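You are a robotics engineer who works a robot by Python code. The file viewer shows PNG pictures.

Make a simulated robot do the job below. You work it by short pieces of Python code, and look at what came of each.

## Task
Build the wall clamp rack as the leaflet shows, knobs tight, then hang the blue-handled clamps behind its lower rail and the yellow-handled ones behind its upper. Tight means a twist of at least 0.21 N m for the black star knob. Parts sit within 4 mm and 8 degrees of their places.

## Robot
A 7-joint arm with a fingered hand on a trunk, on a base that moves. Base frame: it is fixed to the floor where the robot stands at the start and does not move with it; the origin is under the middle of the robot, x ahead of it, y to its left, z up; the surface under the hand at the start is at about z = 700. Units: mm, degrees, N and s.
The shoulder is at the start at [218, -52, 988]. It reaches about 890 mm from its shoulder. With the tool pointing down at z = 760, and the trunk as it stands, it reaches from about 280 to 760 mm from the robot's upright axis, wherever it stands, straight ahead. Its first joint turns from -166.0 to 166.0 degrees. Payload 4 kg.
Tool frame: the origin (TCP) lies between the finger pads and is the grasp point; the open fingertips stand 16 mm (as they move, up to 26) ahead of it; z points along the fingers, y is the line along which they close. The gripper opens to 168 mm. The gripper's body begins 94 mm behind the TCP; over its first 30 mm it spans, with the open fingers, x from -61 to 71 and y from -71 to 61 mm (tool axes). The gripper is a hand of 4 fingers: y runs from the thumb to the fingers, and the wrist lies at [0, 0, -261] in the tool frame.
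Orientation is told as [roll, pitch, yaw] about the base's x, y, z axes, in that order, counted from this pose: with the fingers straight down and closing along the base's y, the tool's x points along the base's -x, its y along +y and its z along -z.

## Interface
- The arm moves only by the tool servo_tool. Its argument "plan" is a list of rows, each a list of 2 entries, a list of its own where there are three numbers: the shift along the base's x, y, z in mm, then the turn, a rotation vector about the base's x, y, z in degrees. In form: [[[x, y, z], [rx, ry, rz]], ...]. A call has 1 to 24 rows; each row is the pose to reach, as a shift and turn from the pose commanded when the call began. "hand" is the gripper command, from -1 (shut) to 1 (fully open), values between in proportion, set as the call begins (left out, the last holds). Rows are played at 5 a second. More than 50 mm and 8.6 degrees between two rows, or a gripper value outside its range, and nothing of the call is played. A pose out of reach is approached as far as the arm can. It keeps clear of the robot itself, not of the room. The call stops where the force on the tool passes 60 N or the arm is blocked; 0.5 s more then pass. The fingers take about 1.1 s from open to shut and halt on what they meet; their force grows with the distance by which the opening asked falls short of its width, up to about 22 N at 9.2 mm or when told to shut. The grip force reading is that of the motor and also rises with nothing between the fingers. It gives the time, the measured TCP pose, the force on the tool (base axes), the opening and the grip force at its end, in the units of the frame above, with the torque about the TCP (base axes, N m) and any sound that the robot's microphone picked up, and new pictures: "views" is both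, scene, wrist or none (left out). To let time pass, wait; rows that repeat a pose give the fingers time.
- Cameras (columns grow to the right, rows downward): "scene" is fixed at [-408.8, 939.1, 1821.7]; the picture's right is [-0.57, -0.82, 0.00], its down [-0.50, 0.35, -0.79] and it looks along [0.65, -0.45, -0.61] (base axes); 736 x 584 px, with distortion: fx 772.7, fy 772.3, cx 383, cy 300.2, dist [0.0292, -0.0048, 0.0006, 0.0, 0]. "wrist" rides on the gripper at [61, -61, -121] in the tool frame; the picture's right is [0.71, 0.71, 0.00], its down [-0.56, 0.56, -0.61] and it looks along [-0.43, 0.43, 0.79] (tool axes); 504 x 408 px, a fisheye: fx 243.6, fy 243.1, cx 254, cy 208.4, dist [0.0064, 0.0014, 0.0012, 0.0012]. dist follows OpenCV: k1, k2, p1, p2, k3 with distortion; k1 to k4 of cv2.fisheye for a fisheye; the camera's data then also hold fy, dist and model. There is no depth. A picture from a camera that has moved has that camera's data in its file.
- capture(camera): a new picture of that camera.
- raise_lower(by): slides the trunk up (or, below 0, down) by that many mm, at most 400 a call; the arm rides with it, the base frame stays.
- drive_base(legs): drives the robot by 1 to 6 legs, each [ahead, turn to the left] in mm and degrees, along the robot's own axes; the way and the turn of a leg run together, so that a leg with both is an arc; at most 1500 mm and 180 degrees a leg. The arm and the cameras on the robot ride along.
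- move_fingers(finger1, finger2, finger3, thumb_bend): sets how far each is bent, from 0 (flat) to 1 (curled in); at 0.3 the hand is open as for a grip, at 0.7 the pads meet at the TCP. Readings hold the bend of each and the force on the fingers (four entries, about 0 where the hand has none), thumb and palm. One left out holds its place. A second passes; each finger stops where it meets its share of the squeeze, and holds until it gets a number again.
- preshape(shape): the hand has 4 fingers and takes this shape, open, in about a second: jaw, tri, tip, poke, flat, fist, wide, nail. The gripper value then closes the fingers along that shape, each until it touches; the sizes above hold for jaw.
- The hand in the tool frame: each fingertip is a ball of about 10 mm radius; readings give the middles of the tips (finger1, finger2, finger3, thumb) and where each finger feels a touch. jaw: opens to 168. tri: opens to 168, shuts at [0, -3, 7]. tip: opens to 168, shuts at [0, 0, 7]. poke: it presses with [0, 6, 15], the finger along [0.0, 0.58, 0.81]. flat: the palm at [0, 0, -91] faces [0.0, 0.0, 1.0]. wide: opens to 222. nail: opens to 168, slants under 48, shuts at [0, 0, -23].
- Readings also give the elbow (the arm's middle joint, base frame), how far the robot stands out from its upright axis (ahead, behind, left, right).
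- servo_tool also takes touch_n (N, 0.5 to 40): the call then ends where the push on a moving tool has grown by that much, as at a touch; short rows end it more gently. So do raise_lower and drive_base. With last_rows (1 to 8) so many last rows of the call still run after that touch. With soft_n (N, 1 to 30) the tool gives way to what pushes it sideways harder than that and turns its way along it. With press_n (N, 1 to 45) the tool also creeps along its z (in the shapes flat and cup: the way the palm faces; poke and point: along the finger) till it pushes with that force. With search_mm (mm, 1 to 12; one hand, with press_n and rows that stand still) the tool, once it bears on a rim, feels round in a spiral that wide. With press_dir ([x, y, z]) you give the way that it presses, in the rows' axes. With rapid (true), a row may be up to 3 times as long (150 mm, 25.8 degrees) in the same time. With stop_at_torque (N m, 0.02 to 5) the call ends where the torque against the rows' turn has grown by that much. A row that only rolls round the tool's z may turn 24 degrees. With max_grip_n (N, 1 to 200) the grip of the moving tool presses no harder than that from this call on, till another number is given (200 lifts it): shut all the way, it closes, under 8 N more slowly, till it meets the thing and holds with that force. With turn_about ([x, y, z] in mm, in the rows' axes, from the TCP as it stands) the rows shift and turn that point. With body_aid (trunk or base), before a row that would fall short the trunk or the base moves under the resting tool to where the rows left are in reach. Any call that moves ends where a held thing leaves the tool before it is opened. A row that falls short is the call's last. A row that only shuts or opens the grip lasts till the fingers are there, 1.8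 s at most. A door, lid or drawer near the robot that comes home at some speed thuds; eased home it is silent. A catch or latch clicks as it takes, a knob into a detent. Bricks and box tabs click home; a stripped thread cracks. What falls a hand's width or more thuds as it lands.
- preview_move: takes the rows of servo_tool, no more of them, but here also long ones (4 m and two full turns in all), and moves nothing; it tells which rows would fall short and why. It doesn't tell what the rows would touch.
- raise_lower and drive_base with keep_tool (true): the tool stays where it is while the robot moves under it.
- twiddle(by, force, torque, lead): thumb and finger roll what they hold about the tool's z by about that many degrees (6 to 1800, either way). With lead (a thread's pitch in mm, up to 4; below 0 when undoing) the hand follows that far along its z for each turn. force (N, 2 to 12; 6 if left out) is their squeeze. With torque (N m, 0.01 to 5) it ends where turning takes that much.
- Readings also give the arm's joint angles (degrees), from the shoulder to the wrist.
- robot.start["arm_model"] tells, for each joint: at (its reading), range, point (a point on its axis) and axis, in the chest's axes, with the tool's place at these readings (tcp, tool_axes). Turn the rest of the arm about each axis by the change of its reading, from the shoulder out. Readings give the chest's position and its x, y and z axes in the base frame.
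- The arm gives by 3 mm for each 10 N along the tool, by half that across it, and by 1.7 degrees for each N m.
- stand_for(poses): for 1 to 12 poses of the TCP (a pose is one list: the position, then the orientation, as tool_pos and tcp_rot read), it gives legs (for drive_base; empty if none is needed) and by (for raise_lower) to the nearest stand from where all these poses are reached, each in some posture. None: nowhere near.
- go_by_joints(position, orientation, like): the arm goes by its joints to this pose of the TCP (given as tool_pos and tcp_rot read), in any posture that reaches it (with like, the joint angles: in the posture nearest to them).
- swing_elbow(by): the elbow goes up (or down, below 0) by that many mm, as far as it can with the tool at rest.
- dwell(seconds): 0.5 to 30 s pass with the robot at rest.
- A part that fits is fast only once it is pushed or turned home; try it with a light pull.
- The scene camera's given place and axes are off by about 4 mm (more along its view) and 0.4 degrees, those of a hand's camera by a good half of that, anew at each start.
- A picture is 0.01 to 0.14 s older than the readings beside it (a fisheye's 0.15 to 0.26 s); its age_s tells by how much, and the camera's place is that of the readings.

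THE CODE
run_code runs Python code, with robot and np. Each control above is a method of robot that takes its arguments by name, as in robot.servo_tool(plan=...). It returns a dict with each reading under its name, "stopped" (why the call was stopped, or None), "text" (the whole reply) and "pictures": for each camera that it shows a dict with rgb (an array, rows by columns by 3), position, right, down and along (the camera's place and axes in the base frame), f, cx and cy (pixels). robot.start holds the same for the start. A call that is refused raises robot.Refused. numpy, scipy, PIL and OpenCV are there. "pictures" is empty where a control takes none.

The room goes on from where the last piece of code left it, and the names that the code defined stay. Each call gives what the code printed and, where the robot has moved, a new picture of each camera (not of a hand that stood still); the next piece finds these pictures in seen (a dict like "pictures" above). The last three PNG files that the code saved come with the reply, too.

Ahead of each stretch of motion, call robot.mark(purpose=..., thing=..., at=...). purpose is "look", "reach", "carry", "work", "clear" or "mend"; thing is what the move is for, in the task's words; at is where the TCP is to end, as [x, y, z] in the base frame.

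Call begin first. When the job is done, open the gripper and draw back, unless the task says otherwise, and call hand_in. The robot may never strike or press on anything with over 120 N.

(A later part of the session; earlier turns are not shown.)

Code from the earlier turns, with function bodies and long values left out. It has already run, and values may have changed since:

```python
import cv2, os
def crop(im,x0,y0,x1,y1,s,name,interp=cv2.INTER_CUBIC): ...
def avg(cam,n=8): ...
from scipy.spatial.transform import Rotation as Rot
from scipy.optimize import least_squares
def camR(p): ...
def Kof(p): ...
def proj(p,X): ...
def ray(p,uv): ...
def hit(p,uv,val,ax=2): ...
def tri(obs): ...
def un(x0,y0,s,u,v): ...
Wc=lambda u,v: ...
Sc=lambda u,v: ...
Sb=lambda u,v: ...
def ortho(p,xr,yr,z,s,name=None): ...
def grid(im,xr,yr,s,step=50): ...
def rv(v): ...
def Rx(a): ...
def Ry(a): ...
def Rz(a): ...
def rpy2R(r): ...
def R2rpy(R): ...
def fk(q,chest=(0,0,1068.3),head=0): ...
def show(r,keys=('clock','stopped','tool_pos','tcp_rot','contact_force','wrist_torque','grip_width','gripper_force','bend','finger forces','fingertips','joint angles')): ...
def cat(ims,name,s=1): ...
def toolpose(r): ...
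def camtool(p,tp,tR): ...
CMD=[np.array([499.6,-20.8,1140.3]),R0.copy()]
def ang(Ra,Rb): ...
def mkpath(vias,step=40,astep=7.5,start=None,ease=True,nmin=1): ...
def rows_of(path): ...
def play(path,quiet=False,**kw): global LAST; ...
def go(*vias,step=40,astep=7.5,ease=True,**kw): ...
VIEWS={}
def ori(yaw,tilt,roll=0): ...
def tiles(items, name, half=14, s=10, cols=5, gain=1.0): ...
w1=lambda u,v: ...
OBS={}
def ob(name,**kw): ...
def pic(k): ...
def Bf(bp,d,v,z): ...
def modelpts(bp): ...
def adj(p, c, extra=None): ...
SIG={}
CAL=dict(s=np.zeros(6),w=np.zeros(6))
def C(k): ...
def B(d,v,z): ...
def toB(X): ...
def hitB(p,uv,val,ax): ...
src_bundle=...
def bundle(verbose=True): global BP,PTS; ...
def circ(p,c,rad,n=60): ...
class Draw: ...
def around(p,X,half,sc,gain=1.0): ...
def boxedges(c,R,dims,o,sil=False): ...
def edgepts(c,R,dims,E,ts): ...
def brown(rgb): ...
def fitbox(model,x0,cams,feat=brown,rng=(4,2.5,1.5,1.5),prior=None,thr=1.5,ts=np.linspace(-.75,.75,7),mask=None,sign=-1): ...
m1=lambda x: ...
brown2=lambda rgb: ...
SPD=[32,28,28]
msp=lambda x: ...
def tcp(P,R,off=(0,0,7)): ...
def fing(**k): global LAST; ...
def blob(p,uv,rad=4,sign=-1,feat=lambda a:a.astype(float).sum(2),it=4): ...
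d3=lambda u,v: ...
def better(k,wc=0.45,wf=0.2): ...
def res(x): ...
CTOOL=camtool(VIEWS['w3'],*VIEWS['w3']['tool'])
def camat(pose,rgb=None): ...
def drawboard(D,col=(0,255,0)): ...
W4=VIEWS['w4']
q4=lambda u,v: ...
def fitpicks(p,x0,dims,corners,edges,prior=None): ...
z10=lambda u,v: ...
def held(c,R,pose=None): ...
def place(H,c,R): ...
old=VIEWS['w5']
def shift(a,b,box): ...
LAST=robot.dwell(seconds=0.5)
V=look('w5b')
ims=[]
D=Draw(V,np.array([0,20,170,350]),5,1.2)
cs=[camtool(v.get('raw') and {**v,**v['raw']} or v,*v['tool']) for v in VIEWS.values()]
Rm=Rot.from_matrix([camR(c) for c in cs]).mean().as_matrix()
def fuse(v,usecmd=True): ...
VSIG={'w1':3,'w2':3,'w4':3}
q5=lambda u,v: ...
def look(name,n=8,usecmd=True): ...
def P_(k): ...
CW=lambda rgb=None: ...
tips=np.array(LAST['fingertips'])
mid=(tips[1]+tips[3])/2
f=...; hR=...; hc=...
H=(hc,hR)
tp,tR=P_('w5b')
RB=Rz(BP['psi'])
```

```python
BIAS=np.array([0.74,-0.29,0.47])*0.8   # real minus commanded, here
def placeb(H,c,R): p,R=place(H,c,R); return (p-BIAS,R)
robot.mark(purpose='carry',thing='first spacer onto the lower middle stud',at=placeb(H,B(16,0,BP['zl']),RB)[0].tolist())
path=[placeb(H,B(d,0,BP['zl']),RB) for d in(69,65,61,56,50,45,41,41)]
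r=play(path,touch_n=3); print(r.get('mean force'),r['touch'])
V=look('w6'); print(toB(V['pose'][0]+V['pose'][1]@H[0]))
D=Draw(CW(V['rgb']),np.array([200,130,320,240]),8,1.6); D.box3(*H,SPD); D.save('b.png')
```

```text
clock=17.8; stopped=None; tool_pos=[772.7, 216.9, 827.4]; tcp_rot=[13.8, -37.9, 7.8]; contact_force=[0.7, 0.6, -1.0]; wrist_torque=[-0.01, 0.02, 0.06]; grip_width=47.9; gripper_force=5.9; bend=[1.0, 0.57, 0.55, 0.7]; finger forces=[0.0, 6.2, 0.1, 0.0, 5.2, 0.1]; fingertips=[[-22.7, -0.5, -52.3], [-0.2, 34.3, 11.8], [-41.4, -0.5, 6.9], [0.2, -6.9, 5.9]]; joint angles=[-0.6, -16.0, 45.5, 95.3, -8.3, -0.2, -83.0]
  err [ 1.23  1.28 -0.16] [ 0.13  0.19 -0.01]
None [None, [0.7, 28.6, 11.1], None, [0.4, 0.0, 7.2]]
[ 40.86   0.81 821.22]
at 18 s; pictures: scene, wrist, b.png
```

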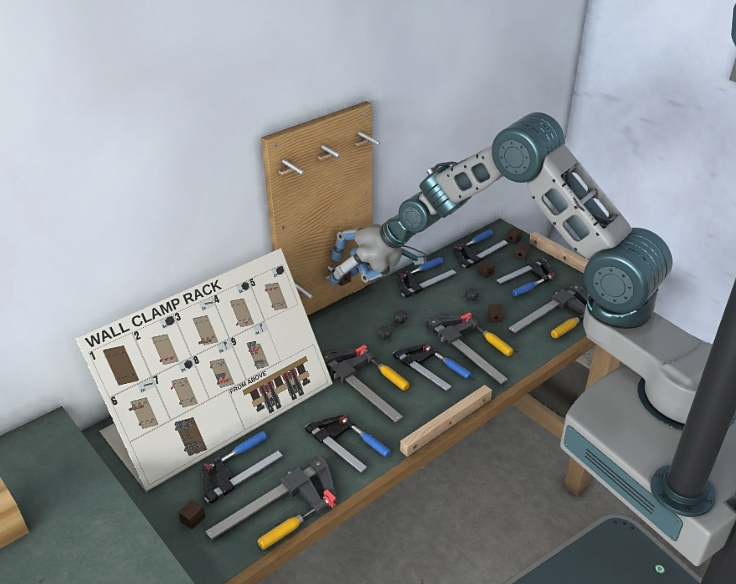

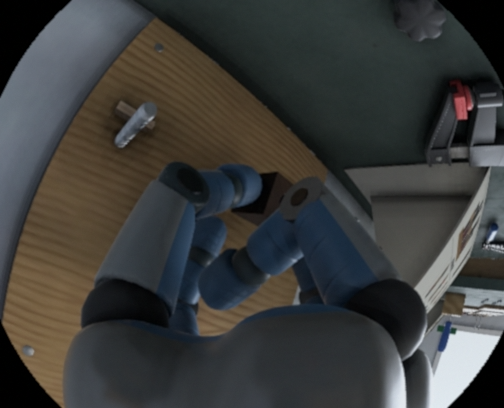

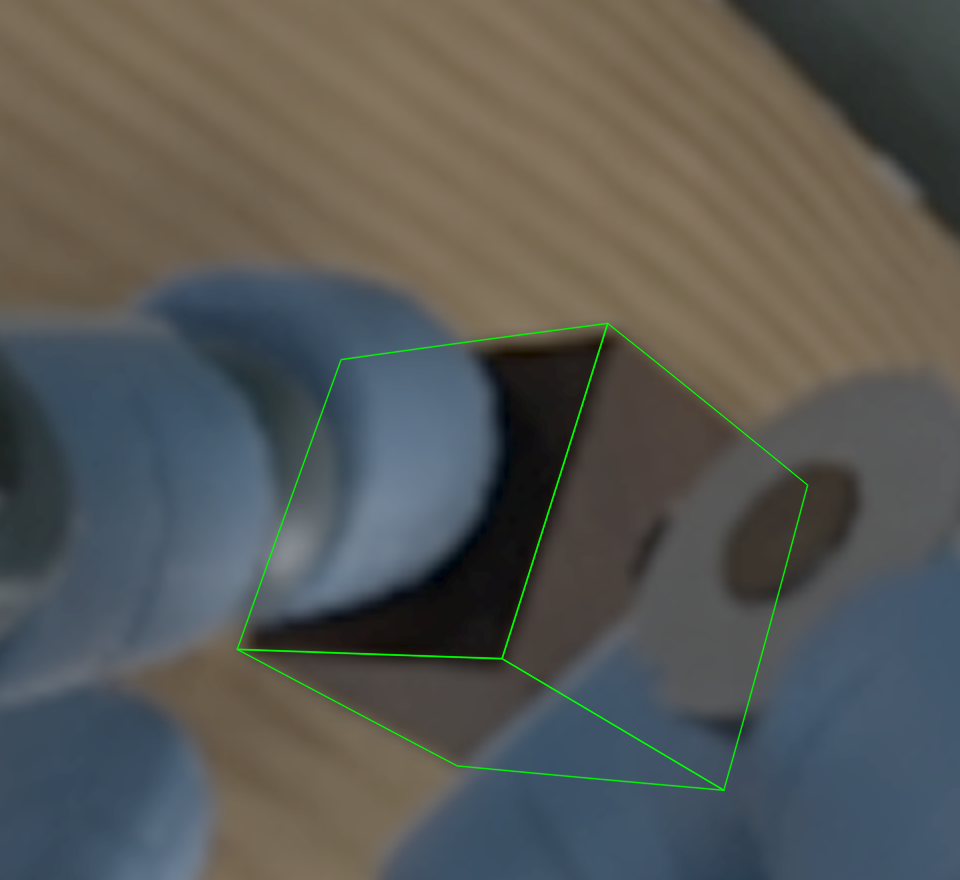

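```python
FD=np.array([[1,0,0],[0,1,0],[-1,0,0],[0,-1,0]],float)
def knuckle(r,z,rb=45,zb=-106,L=61):
    d=np.array([r-rb,z-zb]); n=np.linalg.norm(d); h=np.sqrt(max(L*L-n*n/4,0)); m=np.array([rb,zb])+d/2
    return m+h*np.array([d[1],-d[0]])/n
def handspheres(tips):
    S=[];N=[]
    for i,(t,u) in enumerate(zip(np.array(tips,float),FD)):
        r,z=t@u,t[2]; k=knuckle(r,z); P=[np.array([45,-106.]),k,np.array([r,z])]
        for j,(a,b) in enumerate(zip(P[:-1],P[1:])):
            for s in np.linspace(0,1,9):
                q=a+(b-a)*s; S.append([*(u*q[0]+[0,0,q[1]]),11.5 if (j==0 or s<.9) else 10]); N.append('f%d%s'%(i+1,'pd'[j] if s<.99 else 'kt'[j]))
    for a in np.arange(0,360,15):
        c,s=np.cos(np.radians(a)),np.sin(np.radians(a))
        for z,rr in((-103,45),(-115,46),(-130,42),(-145,28)): S.append([rr*c,rr*s,z,12]); N.append('palm')
    for z,rr in((-110,20),(-160,32),(-180,32),(-205,34),(-230,36)): S.append([0,0,z,rr]); N.append('neck')
    S.append([66,-66,-130,20]); N.append('cam'); S.append([48,-48,-135,9]); N.append('cam'); S.append([55,-55,-155,8]); N.append('cam')
    S.append([0,0,-261,48]); N.append('wrist')
    return np.array(S),N
ENV={}
def addbox(n,c,R,dims): ENV[n]=('b',np.array(c,float),R,np.array(dims,float)/2)
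def addcap(n,a,b,r): ENV[n]=('c',np.array(a,float),np.array(b,float),r)
def setenv():
    RB=Rz(BP['psi'])
    addbox('board',B(-9,0,947),RB,[18,260,456]); addbox('wall',B(-68,0,1200),RB,[100,4000,2400]); addbox('table',B(220,10,682),RB,[476,1210,40])
    for rw,z in(('L',BP['zl']),('U',BP['zu'])):
        for c,v,l in(('R',-BP['sp'],BP['lo']),('M',0,BP['lm']),('L',BP['sp'],BP['lo'])): addcap('stud'+rw+c,B(0,v,z),B(l-4,v,z),4)
    a,b=B(203,364,706),B(58,364,972); u=(b-a)/np.linalg.norm(b-a); v=RB[:,1]
    addbox('leaf',(a+b)/2,np.stack([u,v,np.cross(u,v)],1),[np.linalg.norm(b-a),418,4])
setenv()
def dist(S,o):
    if o[0]=='b':
        q=np.abs((S[:,:3]-o[1])@o[2])-o[3]; return np.linalg.norm(np.maximum(q,0),axis=1)+np.minimum(q.max(1),0)-S[:,3]
    a,b=o[1],o[2]; t=np.clip((S[:,:3]-a)@(b-a)/((b-a)@(b-a)+1e-9),0,1); return np.linalg.norm(S[:,:3]-a-np.outer(t,b-a),axis=1)-o[3]-S[:,3]
def clear(path,tips=None,skip=(),lim=12,extra=None,pr=True,sub=2):
    S,N=handspheres(LAST['fingertips'] if tips is None else tips)
    if extra is not None: S=np.vstack([S,extra]); N=N+['held']*len(extra)
    out={}; pp=[]
    for i,(p,R) in enumerate(path):
        if i and sub>1:
            p0,Ra=path[i-1]; w=Rot.from_matrix(R@Ra.T).as_rotvec()
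            for t in np.arange(1,sub)/sub: pp.append((i-1+t,p0+(p-p0)*t,Rot.from_rotvec(w*t).as_matrix()@Ra))
        pp.append((i,p,R))
    for i,p,R in pp:
        W=np.c_[S[:,:3]@R.T+p,S[:,3]]
        for n,o in ENV.items():
            if any(n.startswith(s) for s in skip): continue
            d=dist(W,o); j=d.argmin()
            if d[j]<lim and(n not in out or d[j]<out[n][0]): out[n]=(round(float(d[j]),1),N[j],i)
    if pr: print('clear',out)
    return out
def pivot_path(H,pose,tips,v,z,d0,d1,total,n=8):
    tips=np.array(tips); ax=tips[1]-tips[3]; ax/=np.linalg.norm(ax); m=(tips[1]+tips[3])/2
    p,R=pose; mw=p+R@m; aw=R@ax; u=Rz(BP['psi'])[:,0]; out=[]
    for t in np.arange(1,n+1)/n:
        Rn=rv(-aw*total*t)@R; out.append((mw+u*(d0-d1)*t**2.0-Rn@m,Rn))
    return out
path=pivot_path(H,CMD,LAST['fingertips'],0,BP['zl'],41,24,42,7)
u=RB[:,0]; path2=[(path[-1][0]+u*k,path[-1][1]) for k in(4,7,10,12)]
clear(path); clear(path2[:2]); print(path[-1][1][:,2],robot.preview_move(plan=rows_of(path+path2))['text'][:100])
```

```text
clear {'board': (5.0, 'f3t', 0), 'studLM': (6.3, 'f4t', 6)}
clear {'board': (4.0, 'f3t', 1), 'studLM': (6.3, 'f4t', 1)}
[ 0.93  0.34 -0.16] every row is in reach
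fingertips at the last pose, as now bent (base frame): [[754.0, 200.0, 855.0],
at 18 s; pictures: scene, wrist
```

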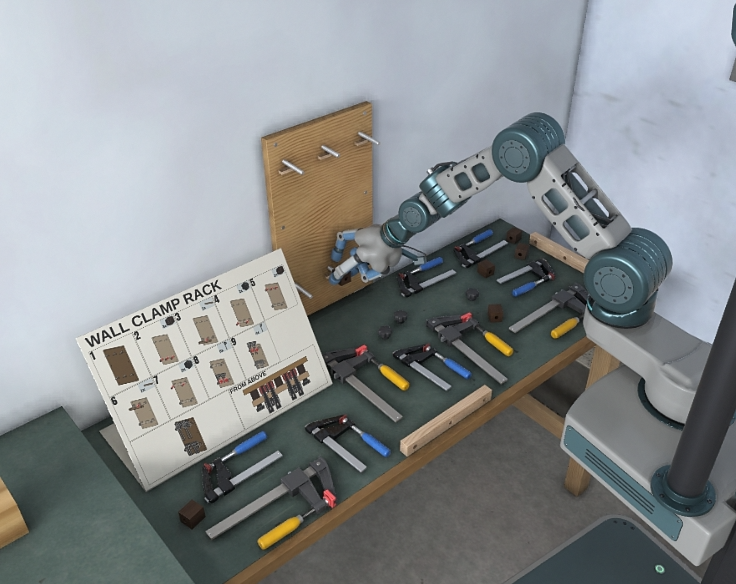

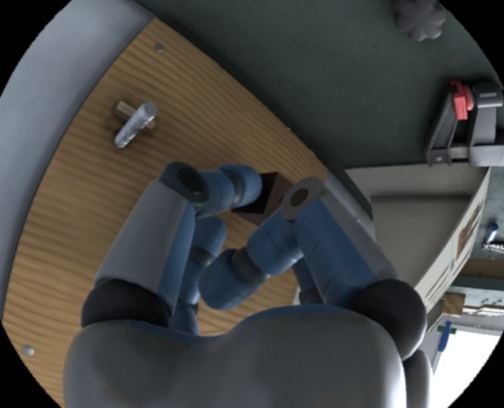

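```python
path=pivot_path(H,CMD,LAST['fingertips'],0,BP['zl'],41,25,42,10)
path2=[(path[-1][0]+u*k,path[-1][1]) for k in(3,6,8,10,12,13)]
r=play(path+path2,touch_n=4); print(r['text'])
V=look('w7',usecmd=False); tp,tR=V['pose']; tips=V['tips']; print('pinch',toB(tp+tR@((tips[1]+tips[3])/2)))
D=Draw(C('w7'),np.array([150,100,350,300]),6,1.6); D.box3(B(16,0,BP['zl']),RB,SPD); D.save('b.png')
S=avg('scene',3); D=around(C(S),B(16,0,822),50,10,1.2); D.box3(B(16,0,BP['zl']),RB,SPD); D.save('a.png')
```

```text
!! resync; aim was [797.66 218.84 823.43] [ 30.89 -79.36 -11.43] | clock: 20.5
clock=20.5; stopped=stopped in row 11: the held thing left the tool; the commanded pose is now the measured one; tool_pos=[783.7, 218.6, 825.6]; tcp_rot=[27.1, -77.5, -7.4]; contact_force=[0.3, 0.6, 1.6]; wrist_torque=[0.06, 0.01, 0.0]; grip_width=50.0; gripper_force=3.1; bend=[1.0, 0.59, 0.55, 0.7]; finger forces=[0.0, 3.7, 0.0, 0.1, 2.2, 0.1]; fingertips=[[-22.7, -0.5, -52.3], [0.7, 28.6, 10.9], [-41.4, -0.5, 6.9], [0.7, -11.2, 7.1]]; joint angles=[-3.1, -18.3, 64.1, 105.3, 2.9, -68.4, -81.3]
clock: 20.5
tool_pos: [783.7, 218.6, 825.6]
tcp_rot: [27.1, -77.5, -7.4]
contact_force: [0.3, 0.6, 1.6]
wrist_torque: [0.06, 0.01, 0.0]
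grip_width: 50.0
gripper_force: 3.1
shape: fingers
bend: [1.0, 0.59, 0.55, 0.7]
finger forces: [0.0, 3.7, 0.0, 0.1, 2.2, 0.1]
fingertips: [[-22.7, -0.5, -52.3], [0.7, 28.6, 10.9], [-41.4, -0.5, 6.9], [0.7, -11.2, 7.1]]
touch: [-, [0.5, 25.4, 10.0], -, [-1.4, -4.2, 8.6]]
joint angles: [-3.1, -18.3, 64.1, 105.3, 2.9, -68.4, -81.3]
elbow: [458.9, 101.6, 1151.1]
joints allow a turn about the tool's z of: [300.0, -110.0]
trunk travel left (down, up): [-552.0, 38.0]
robot x, y, heading: [-2.3, -3.0, 0.2]
stands out: [814.0, 255.0, 274.0, 267.0]
chest position: [0.1, 0.8, 1067.9]
chest axes: [[1.0, 0.0001, -0.0002], [-0.0001, 1.0, -0.0004], [0.0002, 0.0004, 1.0]]
stopped in row 11: the held thing left the tool; the commanded pose is now the measured one
pinch [ 30.31  -2.5  823.75]
at 20 s; pictures: scene, wrist, b.png, a.png
```

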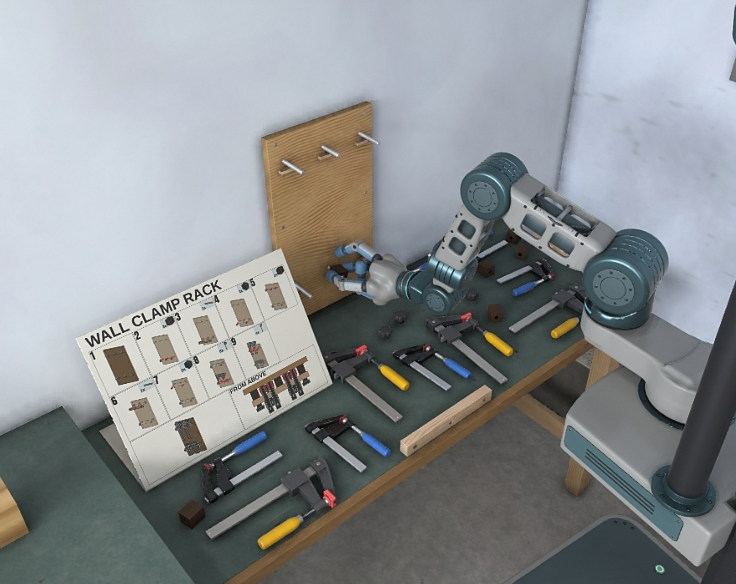

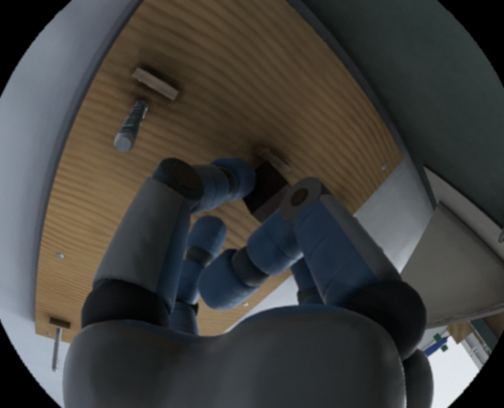

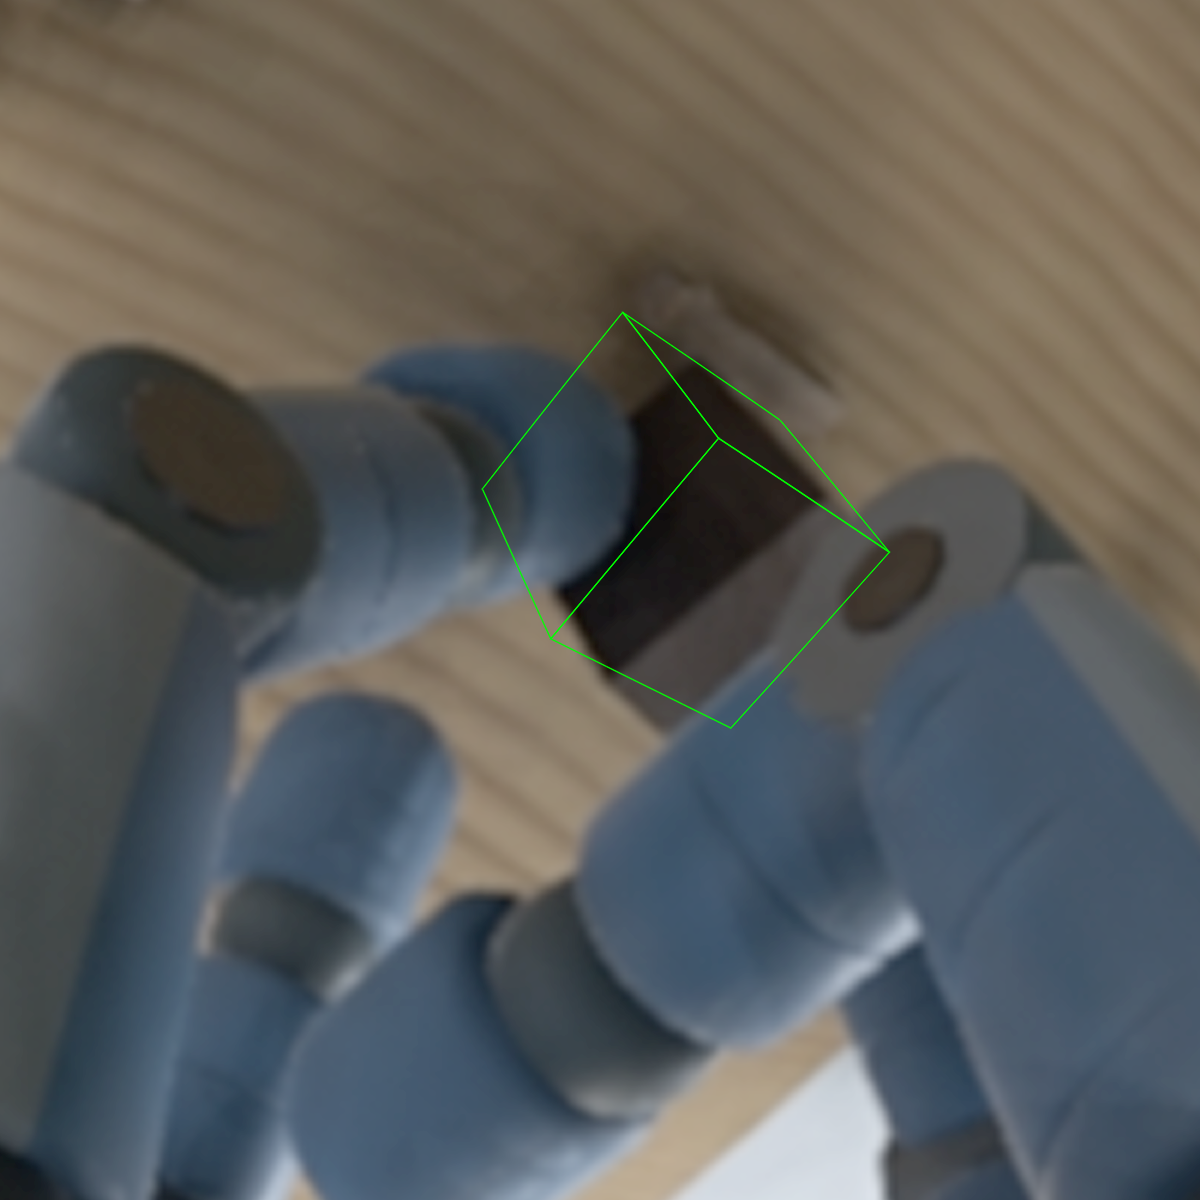

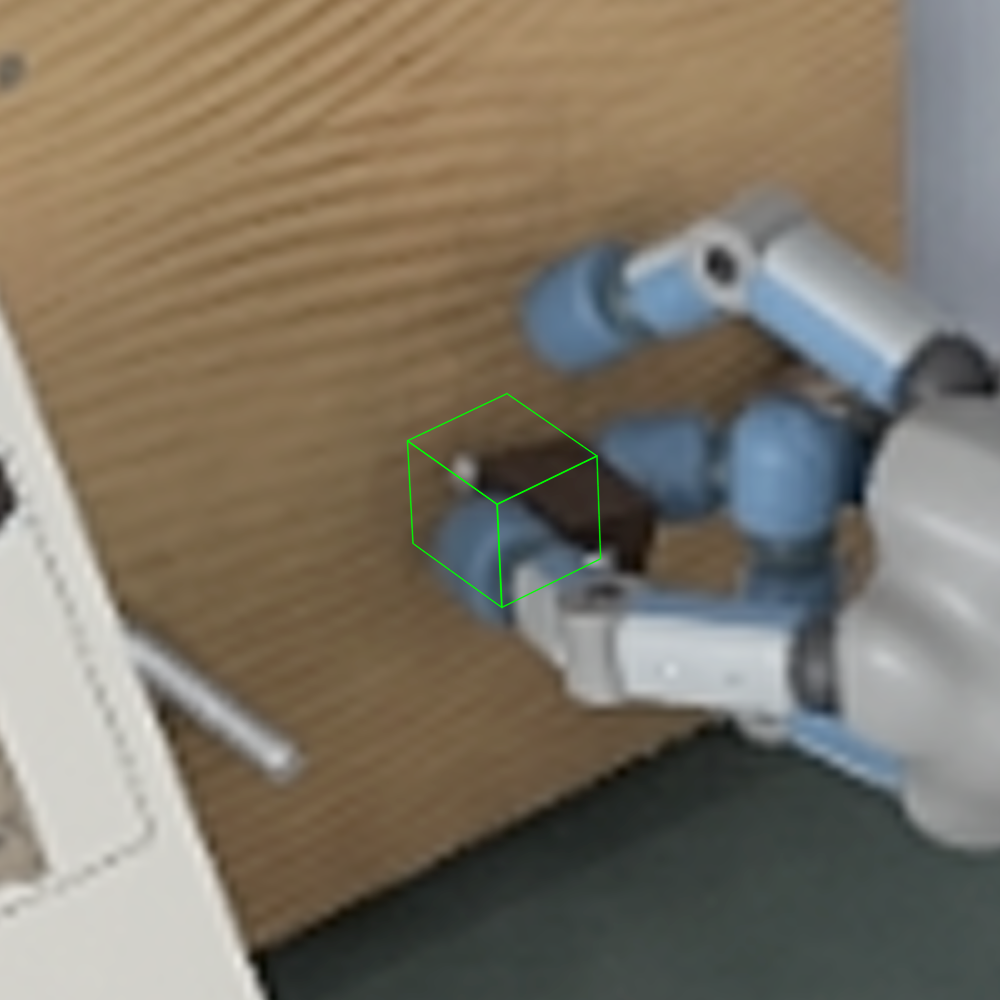

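```python
W7=VIEWS['w7']; p=C('w7'); z6=lambda u,v:np.array([150+u/6,100+v/6])
for roll0 in(-40,40):
    def res(x):
        R=RB@Rx(x[1]); c=B(x[0],x[2],BP['zl']+x[3]); h=np.array(SPD)/2
        ks=[(1,-1,-1),(-1,-1,-1),(-1,-1,1)] if roll0>0 else [(1,1,-1),(-1,1,-1),(-1,-1,-1)]
        return np.r_[(proj(p,[c+R@(np.array(k)*h) for k in ks])-np.array([z6(703,358),z6(828,497),z6(610,680)])).ravel()/.5,x[2]/1,x[3]/1]
    s=least_squares(res,[30,roll0,0,0]); print(s.x,s.fun)
R=RB@Rx(s.x[1]); c=B(s.x[0],s.x[2],BP['zl']+s.x[3])
print('tips',toB(tp+tips@tR.T)-[0,0,BP['zl']]); print('in spacer',(tp+tips@tR.T-c)@R)
D=Draw(p,np.array([100,40,400,300]),4,1.6); D.box3(c,R,SPD); drawboard(D); D.save('b.png')
D=around(C(S),B(16,0,822),50,10,1.2); D.box3(c,R,SPD); D.save('a.png')
```

```text
[ 29.19 -78.54   1.75  -1.12] [ 1.86 -1.13 -0.77  0.18 -1.4   0.82  1.75 -1.12]
[29.19 11.46  1.75 -1.12] [ 1.86 -1.13 -0.77  0.18 -1.4   0.82  1.75 -1.12]
tips [[ 81.9  -26.84  35.41]
 [ 32.79  17.27   3.32]
 [ 21.53 -14.15  42.32]
 [ 27.84 -22.27   0.11]]
in spacer [[-52.71 -20.77  41.49]
 [ -3.6   16.09   1.26]
 [  7.67  -6.95  45.73]
 [  1.36 -23.3    5.98]]
at 20 s; pictures: b.png, a.png
```

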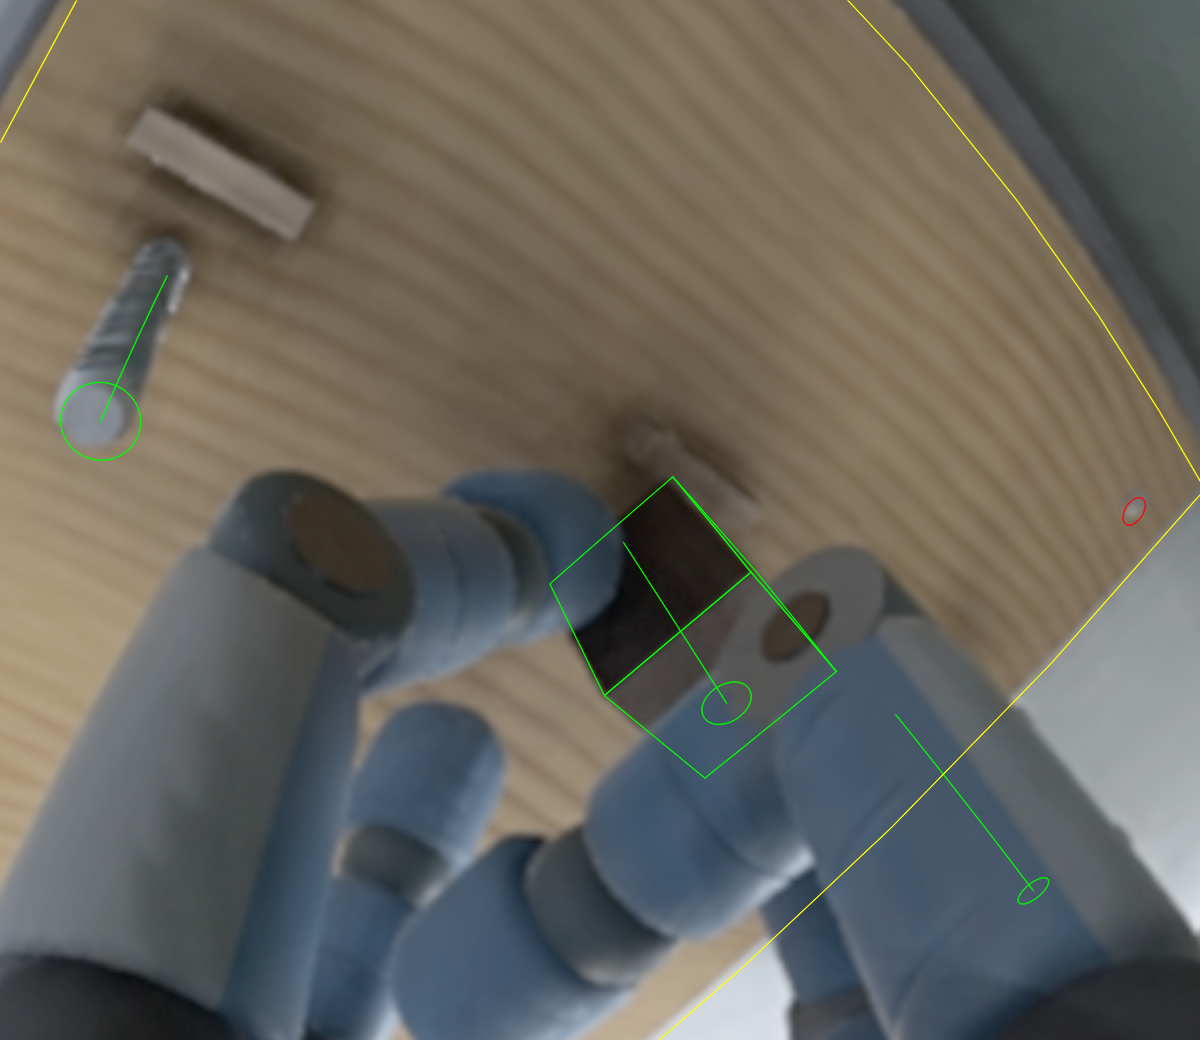

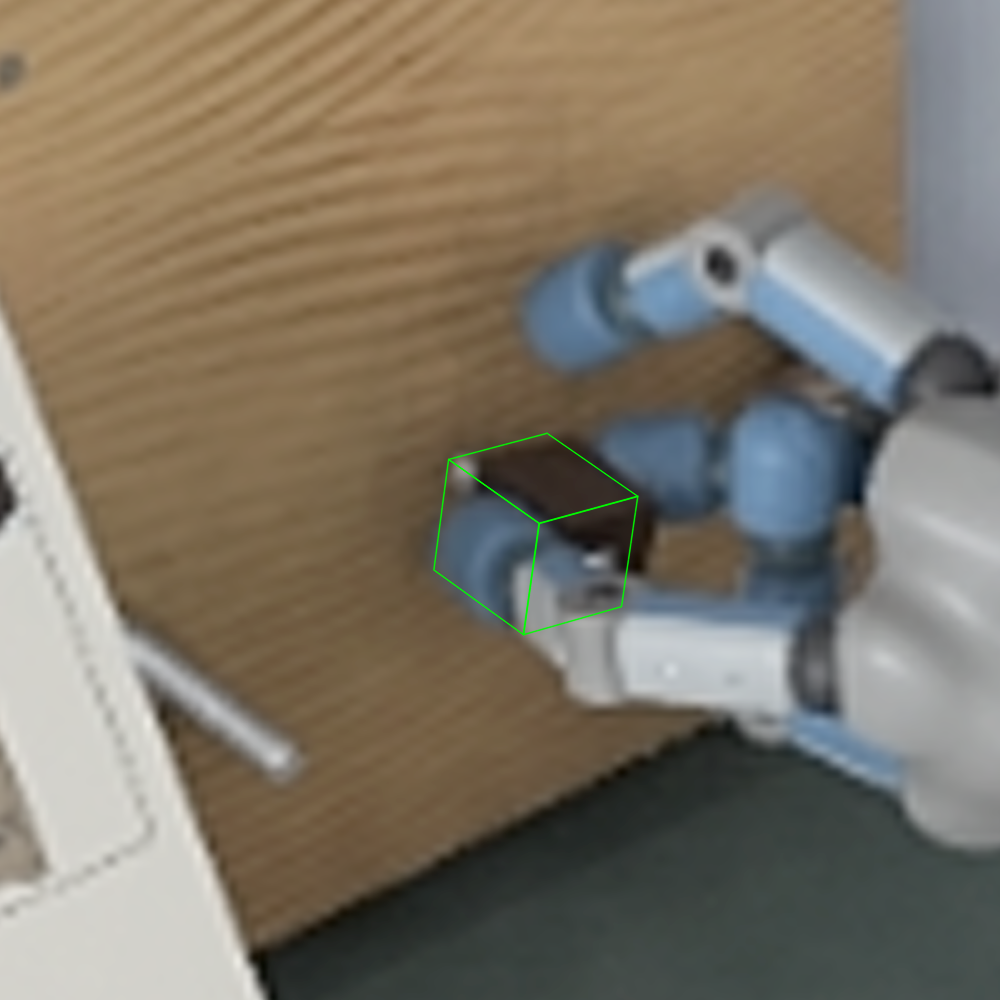

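```python
q4=lambda u,v:(100+u/4,40+v/4)
ob('tLR',w7=q4(93,417)); ob('scrBL',w7=q4(1133,511)); ob('scrMR',w7=blob(W7,(60,255),5,1,lambda a:a[...,2].astype(float)-a[...,0]))
ob('scrML',w7=blob(W7,(245.5,305),3,1,lambda a:a[...,2].astype(float)-a[...,0])); VSIG['w7']=2
ob('tUR',w7=(54,369))
for n in('bLR','bLM','bLL','bUR','bUM','bUL'): SIG[n]=1.0
bundle()
tiles([(n,W7,OBS[n]['w7']) for n in OBS if 'w7' in OBS[n]],'c.png',half=12,s=10,cols=6,gain=1.2)
RB=Rz(BP['psi']); p=C('w7'); ps=C(S); D=around(ps,B(16,0,822),50,10,1.2)
def res(x):
    R=RB@Rx(x[1]); c=B(x[0],x[2],BP['zl']+x[3]); h=np.array(SPD)/2
    f=lambda cam,ks:proj(cam,[c+R@(np.array(k)*h) for k in ks])
    return np.r_[(f(p,[(1,-1,-1),(-1,-1,-1),(-1,-1,1)])-np.array([z6(703,358),z6(828,497),z6(610,680)])).ravel()/.5,
       (f(ps,[(1,-1,1),(-1,-1,1),(1,1,1)])+x[4:6]-np.array([D.px(555,440),D.px(657,517),D.px(476,462)])).ravel()/.6,x[2]/1,x[3]/1,x[4:6]/.3]
s=least_squares(res,[30,15,0,0,0,0]); print(s.x,s.fun)
R=RB@Rx(s.x[1]); c=B(s.x[0],s.x[2],BP['zl']+s.x[3]); tp,tR=P_('w7')
print('tips',toB(tp+tips@tR.T)-[0,0,BP['zl']],tp-CMD[0])
D.box3(c,R,SPD); drawboard(D); D.save('a.png')
D=Draw(p,np.array([100,40,400,300]),4,1.6); D.box3(c,R,SPD); drawboard(D); D.save('b.png')
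for uv in((127,137),(148,107),(317,205),(296,240)): print(hitB(p,q4(*uv),6,0)-[0,0,BP['zl']])
```

```text
scene [ 2.07  1.57  1.31  0.11 -0.06  0.17] wrist [ 0.46  0.63  1.35 -0.07 -0.01 -0.12] sd [1.61 1.51 1.42 0.1  0.1  0.1 ]
{'x': '819.6±1.2', 'y': '236.3±1.9', 'psi': '6.3±0.2', 'zl': '822.2±1.4', 'zu': '1117.0±1.4', 'sp': '94.6±0.4', 'lo': '61.9±0.5', 'lm': '50.6±1.3', 'sv': '109.6±0.4', 'z1': '742.8±1.5', 'z2': '972.0±1.2', 'z3': '1156.7±1.4', 'zt': '703.3±1.7'}
w0 [-0.06 -0.07 -0.04 -0.02  0.02 -0.01] rms 0.55 {'scrBL': [-0.0, 1.5], 'tLR': [0.3, -1.1], 'tLL': [-0.2, -1.0], 'bLR': [-0.6, -0.5], 'bLM': [-1.3, -0.1], 'bLL': [-1.1, -0.1]}
w1 [-0.73 -0.29 -0.14  0.06  0.17 -0.12] rms 0.19 {}
w2 [-0.16 -0.31 -0.26  0.09  0.01 -0.06] rms 0.29 {'leafBL': [-0.8, 0.4]}
w3 [ 0.19  0.07 -0.06  0.   -0.    0.01] rms 0.10 {}
w3b [-0.14  0.07 -0.05  0.    0.01  0.  ] rms 0.04 {}
w4 [-0.26 -1.54 -0.45 -0.01  0.14 -0.14] rms 0.44 {'boardBR': [1.2, -0.2], 'bLR': [-0.4, -0.8]}
w5b [ 0.25  0.04  0.37 -0.01 -0.02 -0.  ] rms 0.49 {'boardBR': [-1.1, 0.3], 'bLR': [-0.4, -1.1]}
w7 [-0.38  0.44 -0.44 -0.05 -0.24  0.09] rms 1.11 {'scrML': [0.6, 2.5], 'scrBL': [-1.9, -1.4]}
s None rms 0.26 {}
{'rivC': [630.0, 79.1, 719.7], 'rivR': [542.4, -279.2, 720.7], 'corner': [895.6, -353.6, 705.1], 'leafBR': [598.7, 367.2, 709.1], 'barB1b': [772.8, -88.5, 713.1], 'boardBR': [833.2, 107.4, 719.0], 'leafBL': [552.4, 780.7, 707.0], 'st1': [614.8, -38.6, 703.7], 'st2': [692.9, 58.7, 702.7], 'st3': [689.0, -82.9, 704.1], 'rivL': [664.0, 342.2, 719.0]}
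[32.49 12.28  1.18 -1.56  0.3   0.17] [ 2.08 -2.32  0.39  0.72 -2.64  1.39  1.08  0.24 -0.89 -2.01 -2.21  0.63  1.18 -1.56  1.01  0.57]
tips [[ 83.42 -26.58  34.98]
 [ 34.53  17.89   3.02]
 [ 23.17 -13.39  42.1 ]
 [ 29.25 -21.62  -0.11]] [-0.88  1.06 -0.39]
[   6.   -109.37  -15.67]
[   6.   -109.1   -20.78]
[  6.   -80.12 -21.16]
[  6.   -79.74 -15.17]
at 20 s; pictures: c.png, a.png, b.png
```

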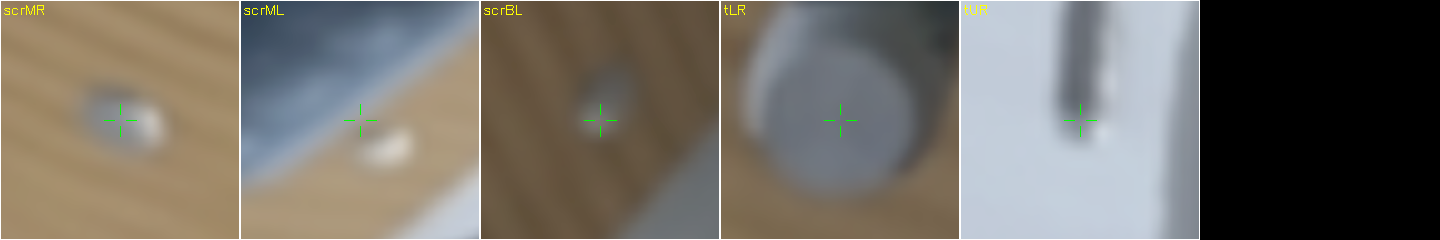

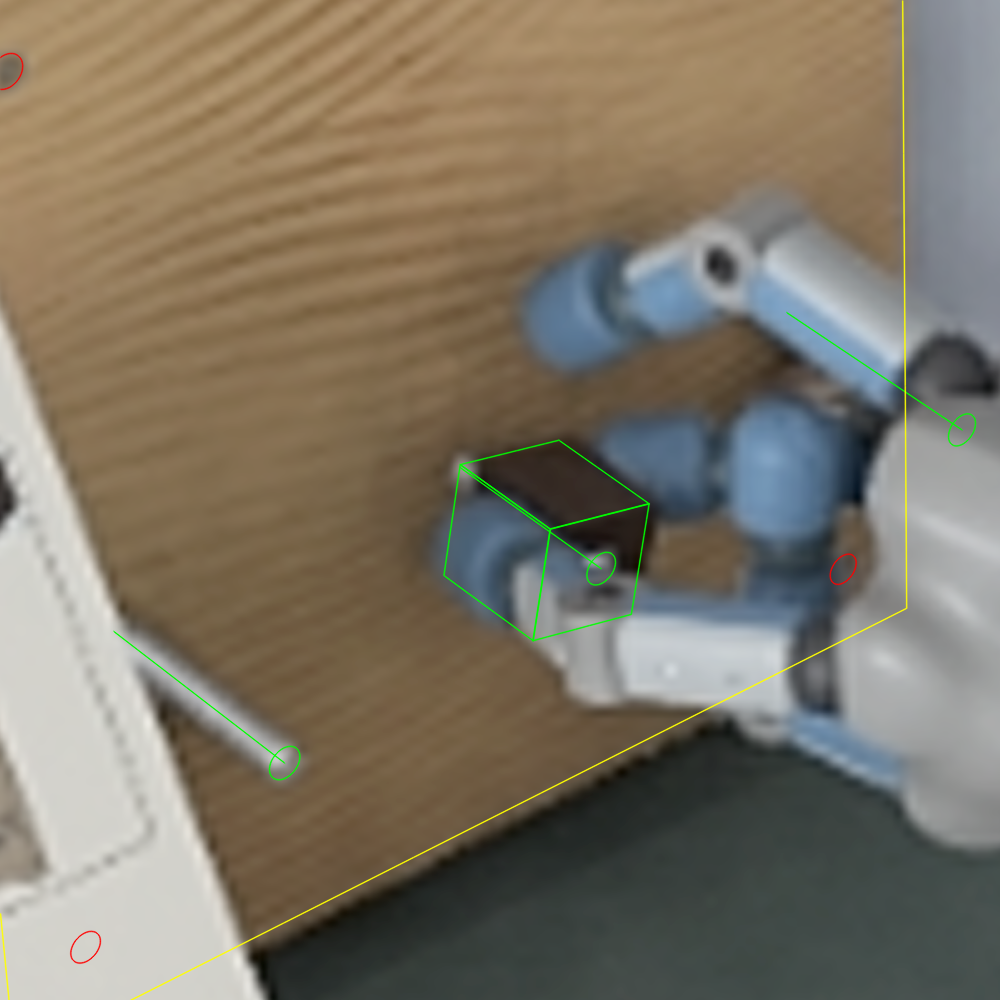

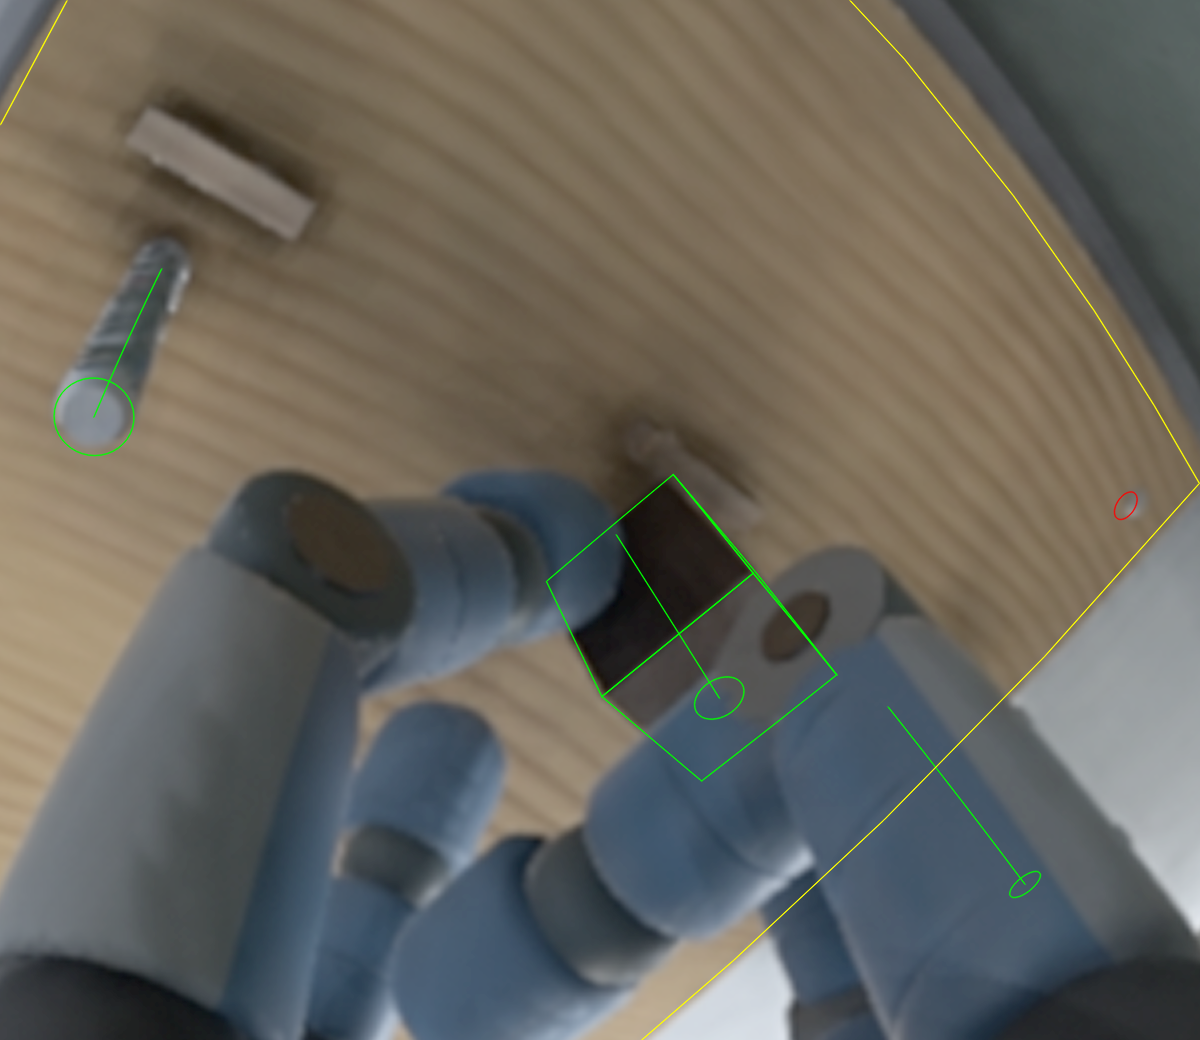

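```python
OBS['scrML']['w7']+=[2,2.3]; OBS['scrBL']['w7']+=[0.7,-2.0]; SIG['scrML']=0.6
bundle(False); setenv(); RB=Rz(BP['psi']); u=RB[:,0]
def about(pose,c,w):
    Q=rv(w); return (c+Q@(pose[0]-c),Q@pose[1])
c0=B(30,-1,BP['zl']); st=(CMD[0].copy(),CMD[1].copy()); path=[]
for a,k in((4,1),(8,2),(12,4),(12,7),(12,10),(12,13),(12,15),(12,17),(12,19)):
    p_,R_=about(st,c0,-a*u); path.append((p_+u*k+RB[:,1]*0.8,R_))
clear(path[:7])
robot.mark(purpose='work',thing='first spacer, push home',at=path[6][0].tolist())
r=play(path,touch_n=3.5); print(r['touch'])
V=look('w8',usecmd=False); tp,tR=V['pose']; tips=V['tips']; print('pinch',toB(tp+tR@((tips[1]+tips[3])/2)))
D=Draw(C('w8'),np.array([150,100,350,300]),6,1.6); D.box3(B(16,0,BP['zl']),RB,SPD); D.save('b.png')
S=avg('scene',3); D=around(C(S),B(16,0,822),50,10,1.2); D.box3(B(16,0,BP['zl']),RB,SPD); D.save('a.png')
```

```text
scene [ 1.85  2.26  1.87  0.1  -0.08  0.19] wrist [ 0.29  0.02  1.38 -0.1   0.01 -0.17] sd [1.6  1.45 1.41 0.1  0.1  0.1 ]
{'x': '819.5±1.2', 'y': '236.1±1.9', 'psi': '6.5±0.2', 'zl': '821.7±1.3', 'zu': '1116.2±1.4', 'sp': '94.7±0.4', 'lo': '62.2±0.5', 'lm': '50.6±1.3', 'sv': '110.0±0.4', 'z1': '741.8±1.4', 'z2': '971.3±1.1', 'z3': '1156.1±1.4', 'zt': '703.0±1.7'}
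clear {'board': (-2.7, 'f3t', 6), 'studLM': (4.4, 'f2t', 6)}
!! resync; aim was [802.37 222.61 828.07] [-23.98 -74.97  42.41] | clock: 22.6
clock=22.6; stopped=stopped in row 8: the force on the tool changed by as much as was asked; the commanded pose now lies on the row's line, as far along as the tool got; tool_pos=[793.2, 222.3, 826.6]; tcp_rot=[-22.9, -74.5, 41.7]; contact_force=[-1.7, 0.1, 0.0]; wrist_torque=[0.02, 0.03, -0.01]; grip_width=50.7; gripper_force=2.6; bend=[1.0, 0.59, 0.55, 0.7]; finger forces=[0.0, 3.0, 0.0, 0.1, 2.3, 0.0]; fingertips=[[-22.7, -0.5, -52.3], [-0.5, 29.4, 10.9], [-41.4, -0.5, 6.9], [0.3, -10.9, 8.6]]; joint angles=[-6.9, -16.1, 61.8, 104.4, 10.4, -61.7, -85.6]
[None, [0.2, 25.2, 10.0], None, [-1.1, -3.2, 9.3]]
pinch [ 20.25   0.89 824.36]
at 23 s; pictures: scene, wrist, b.png, a.png
```

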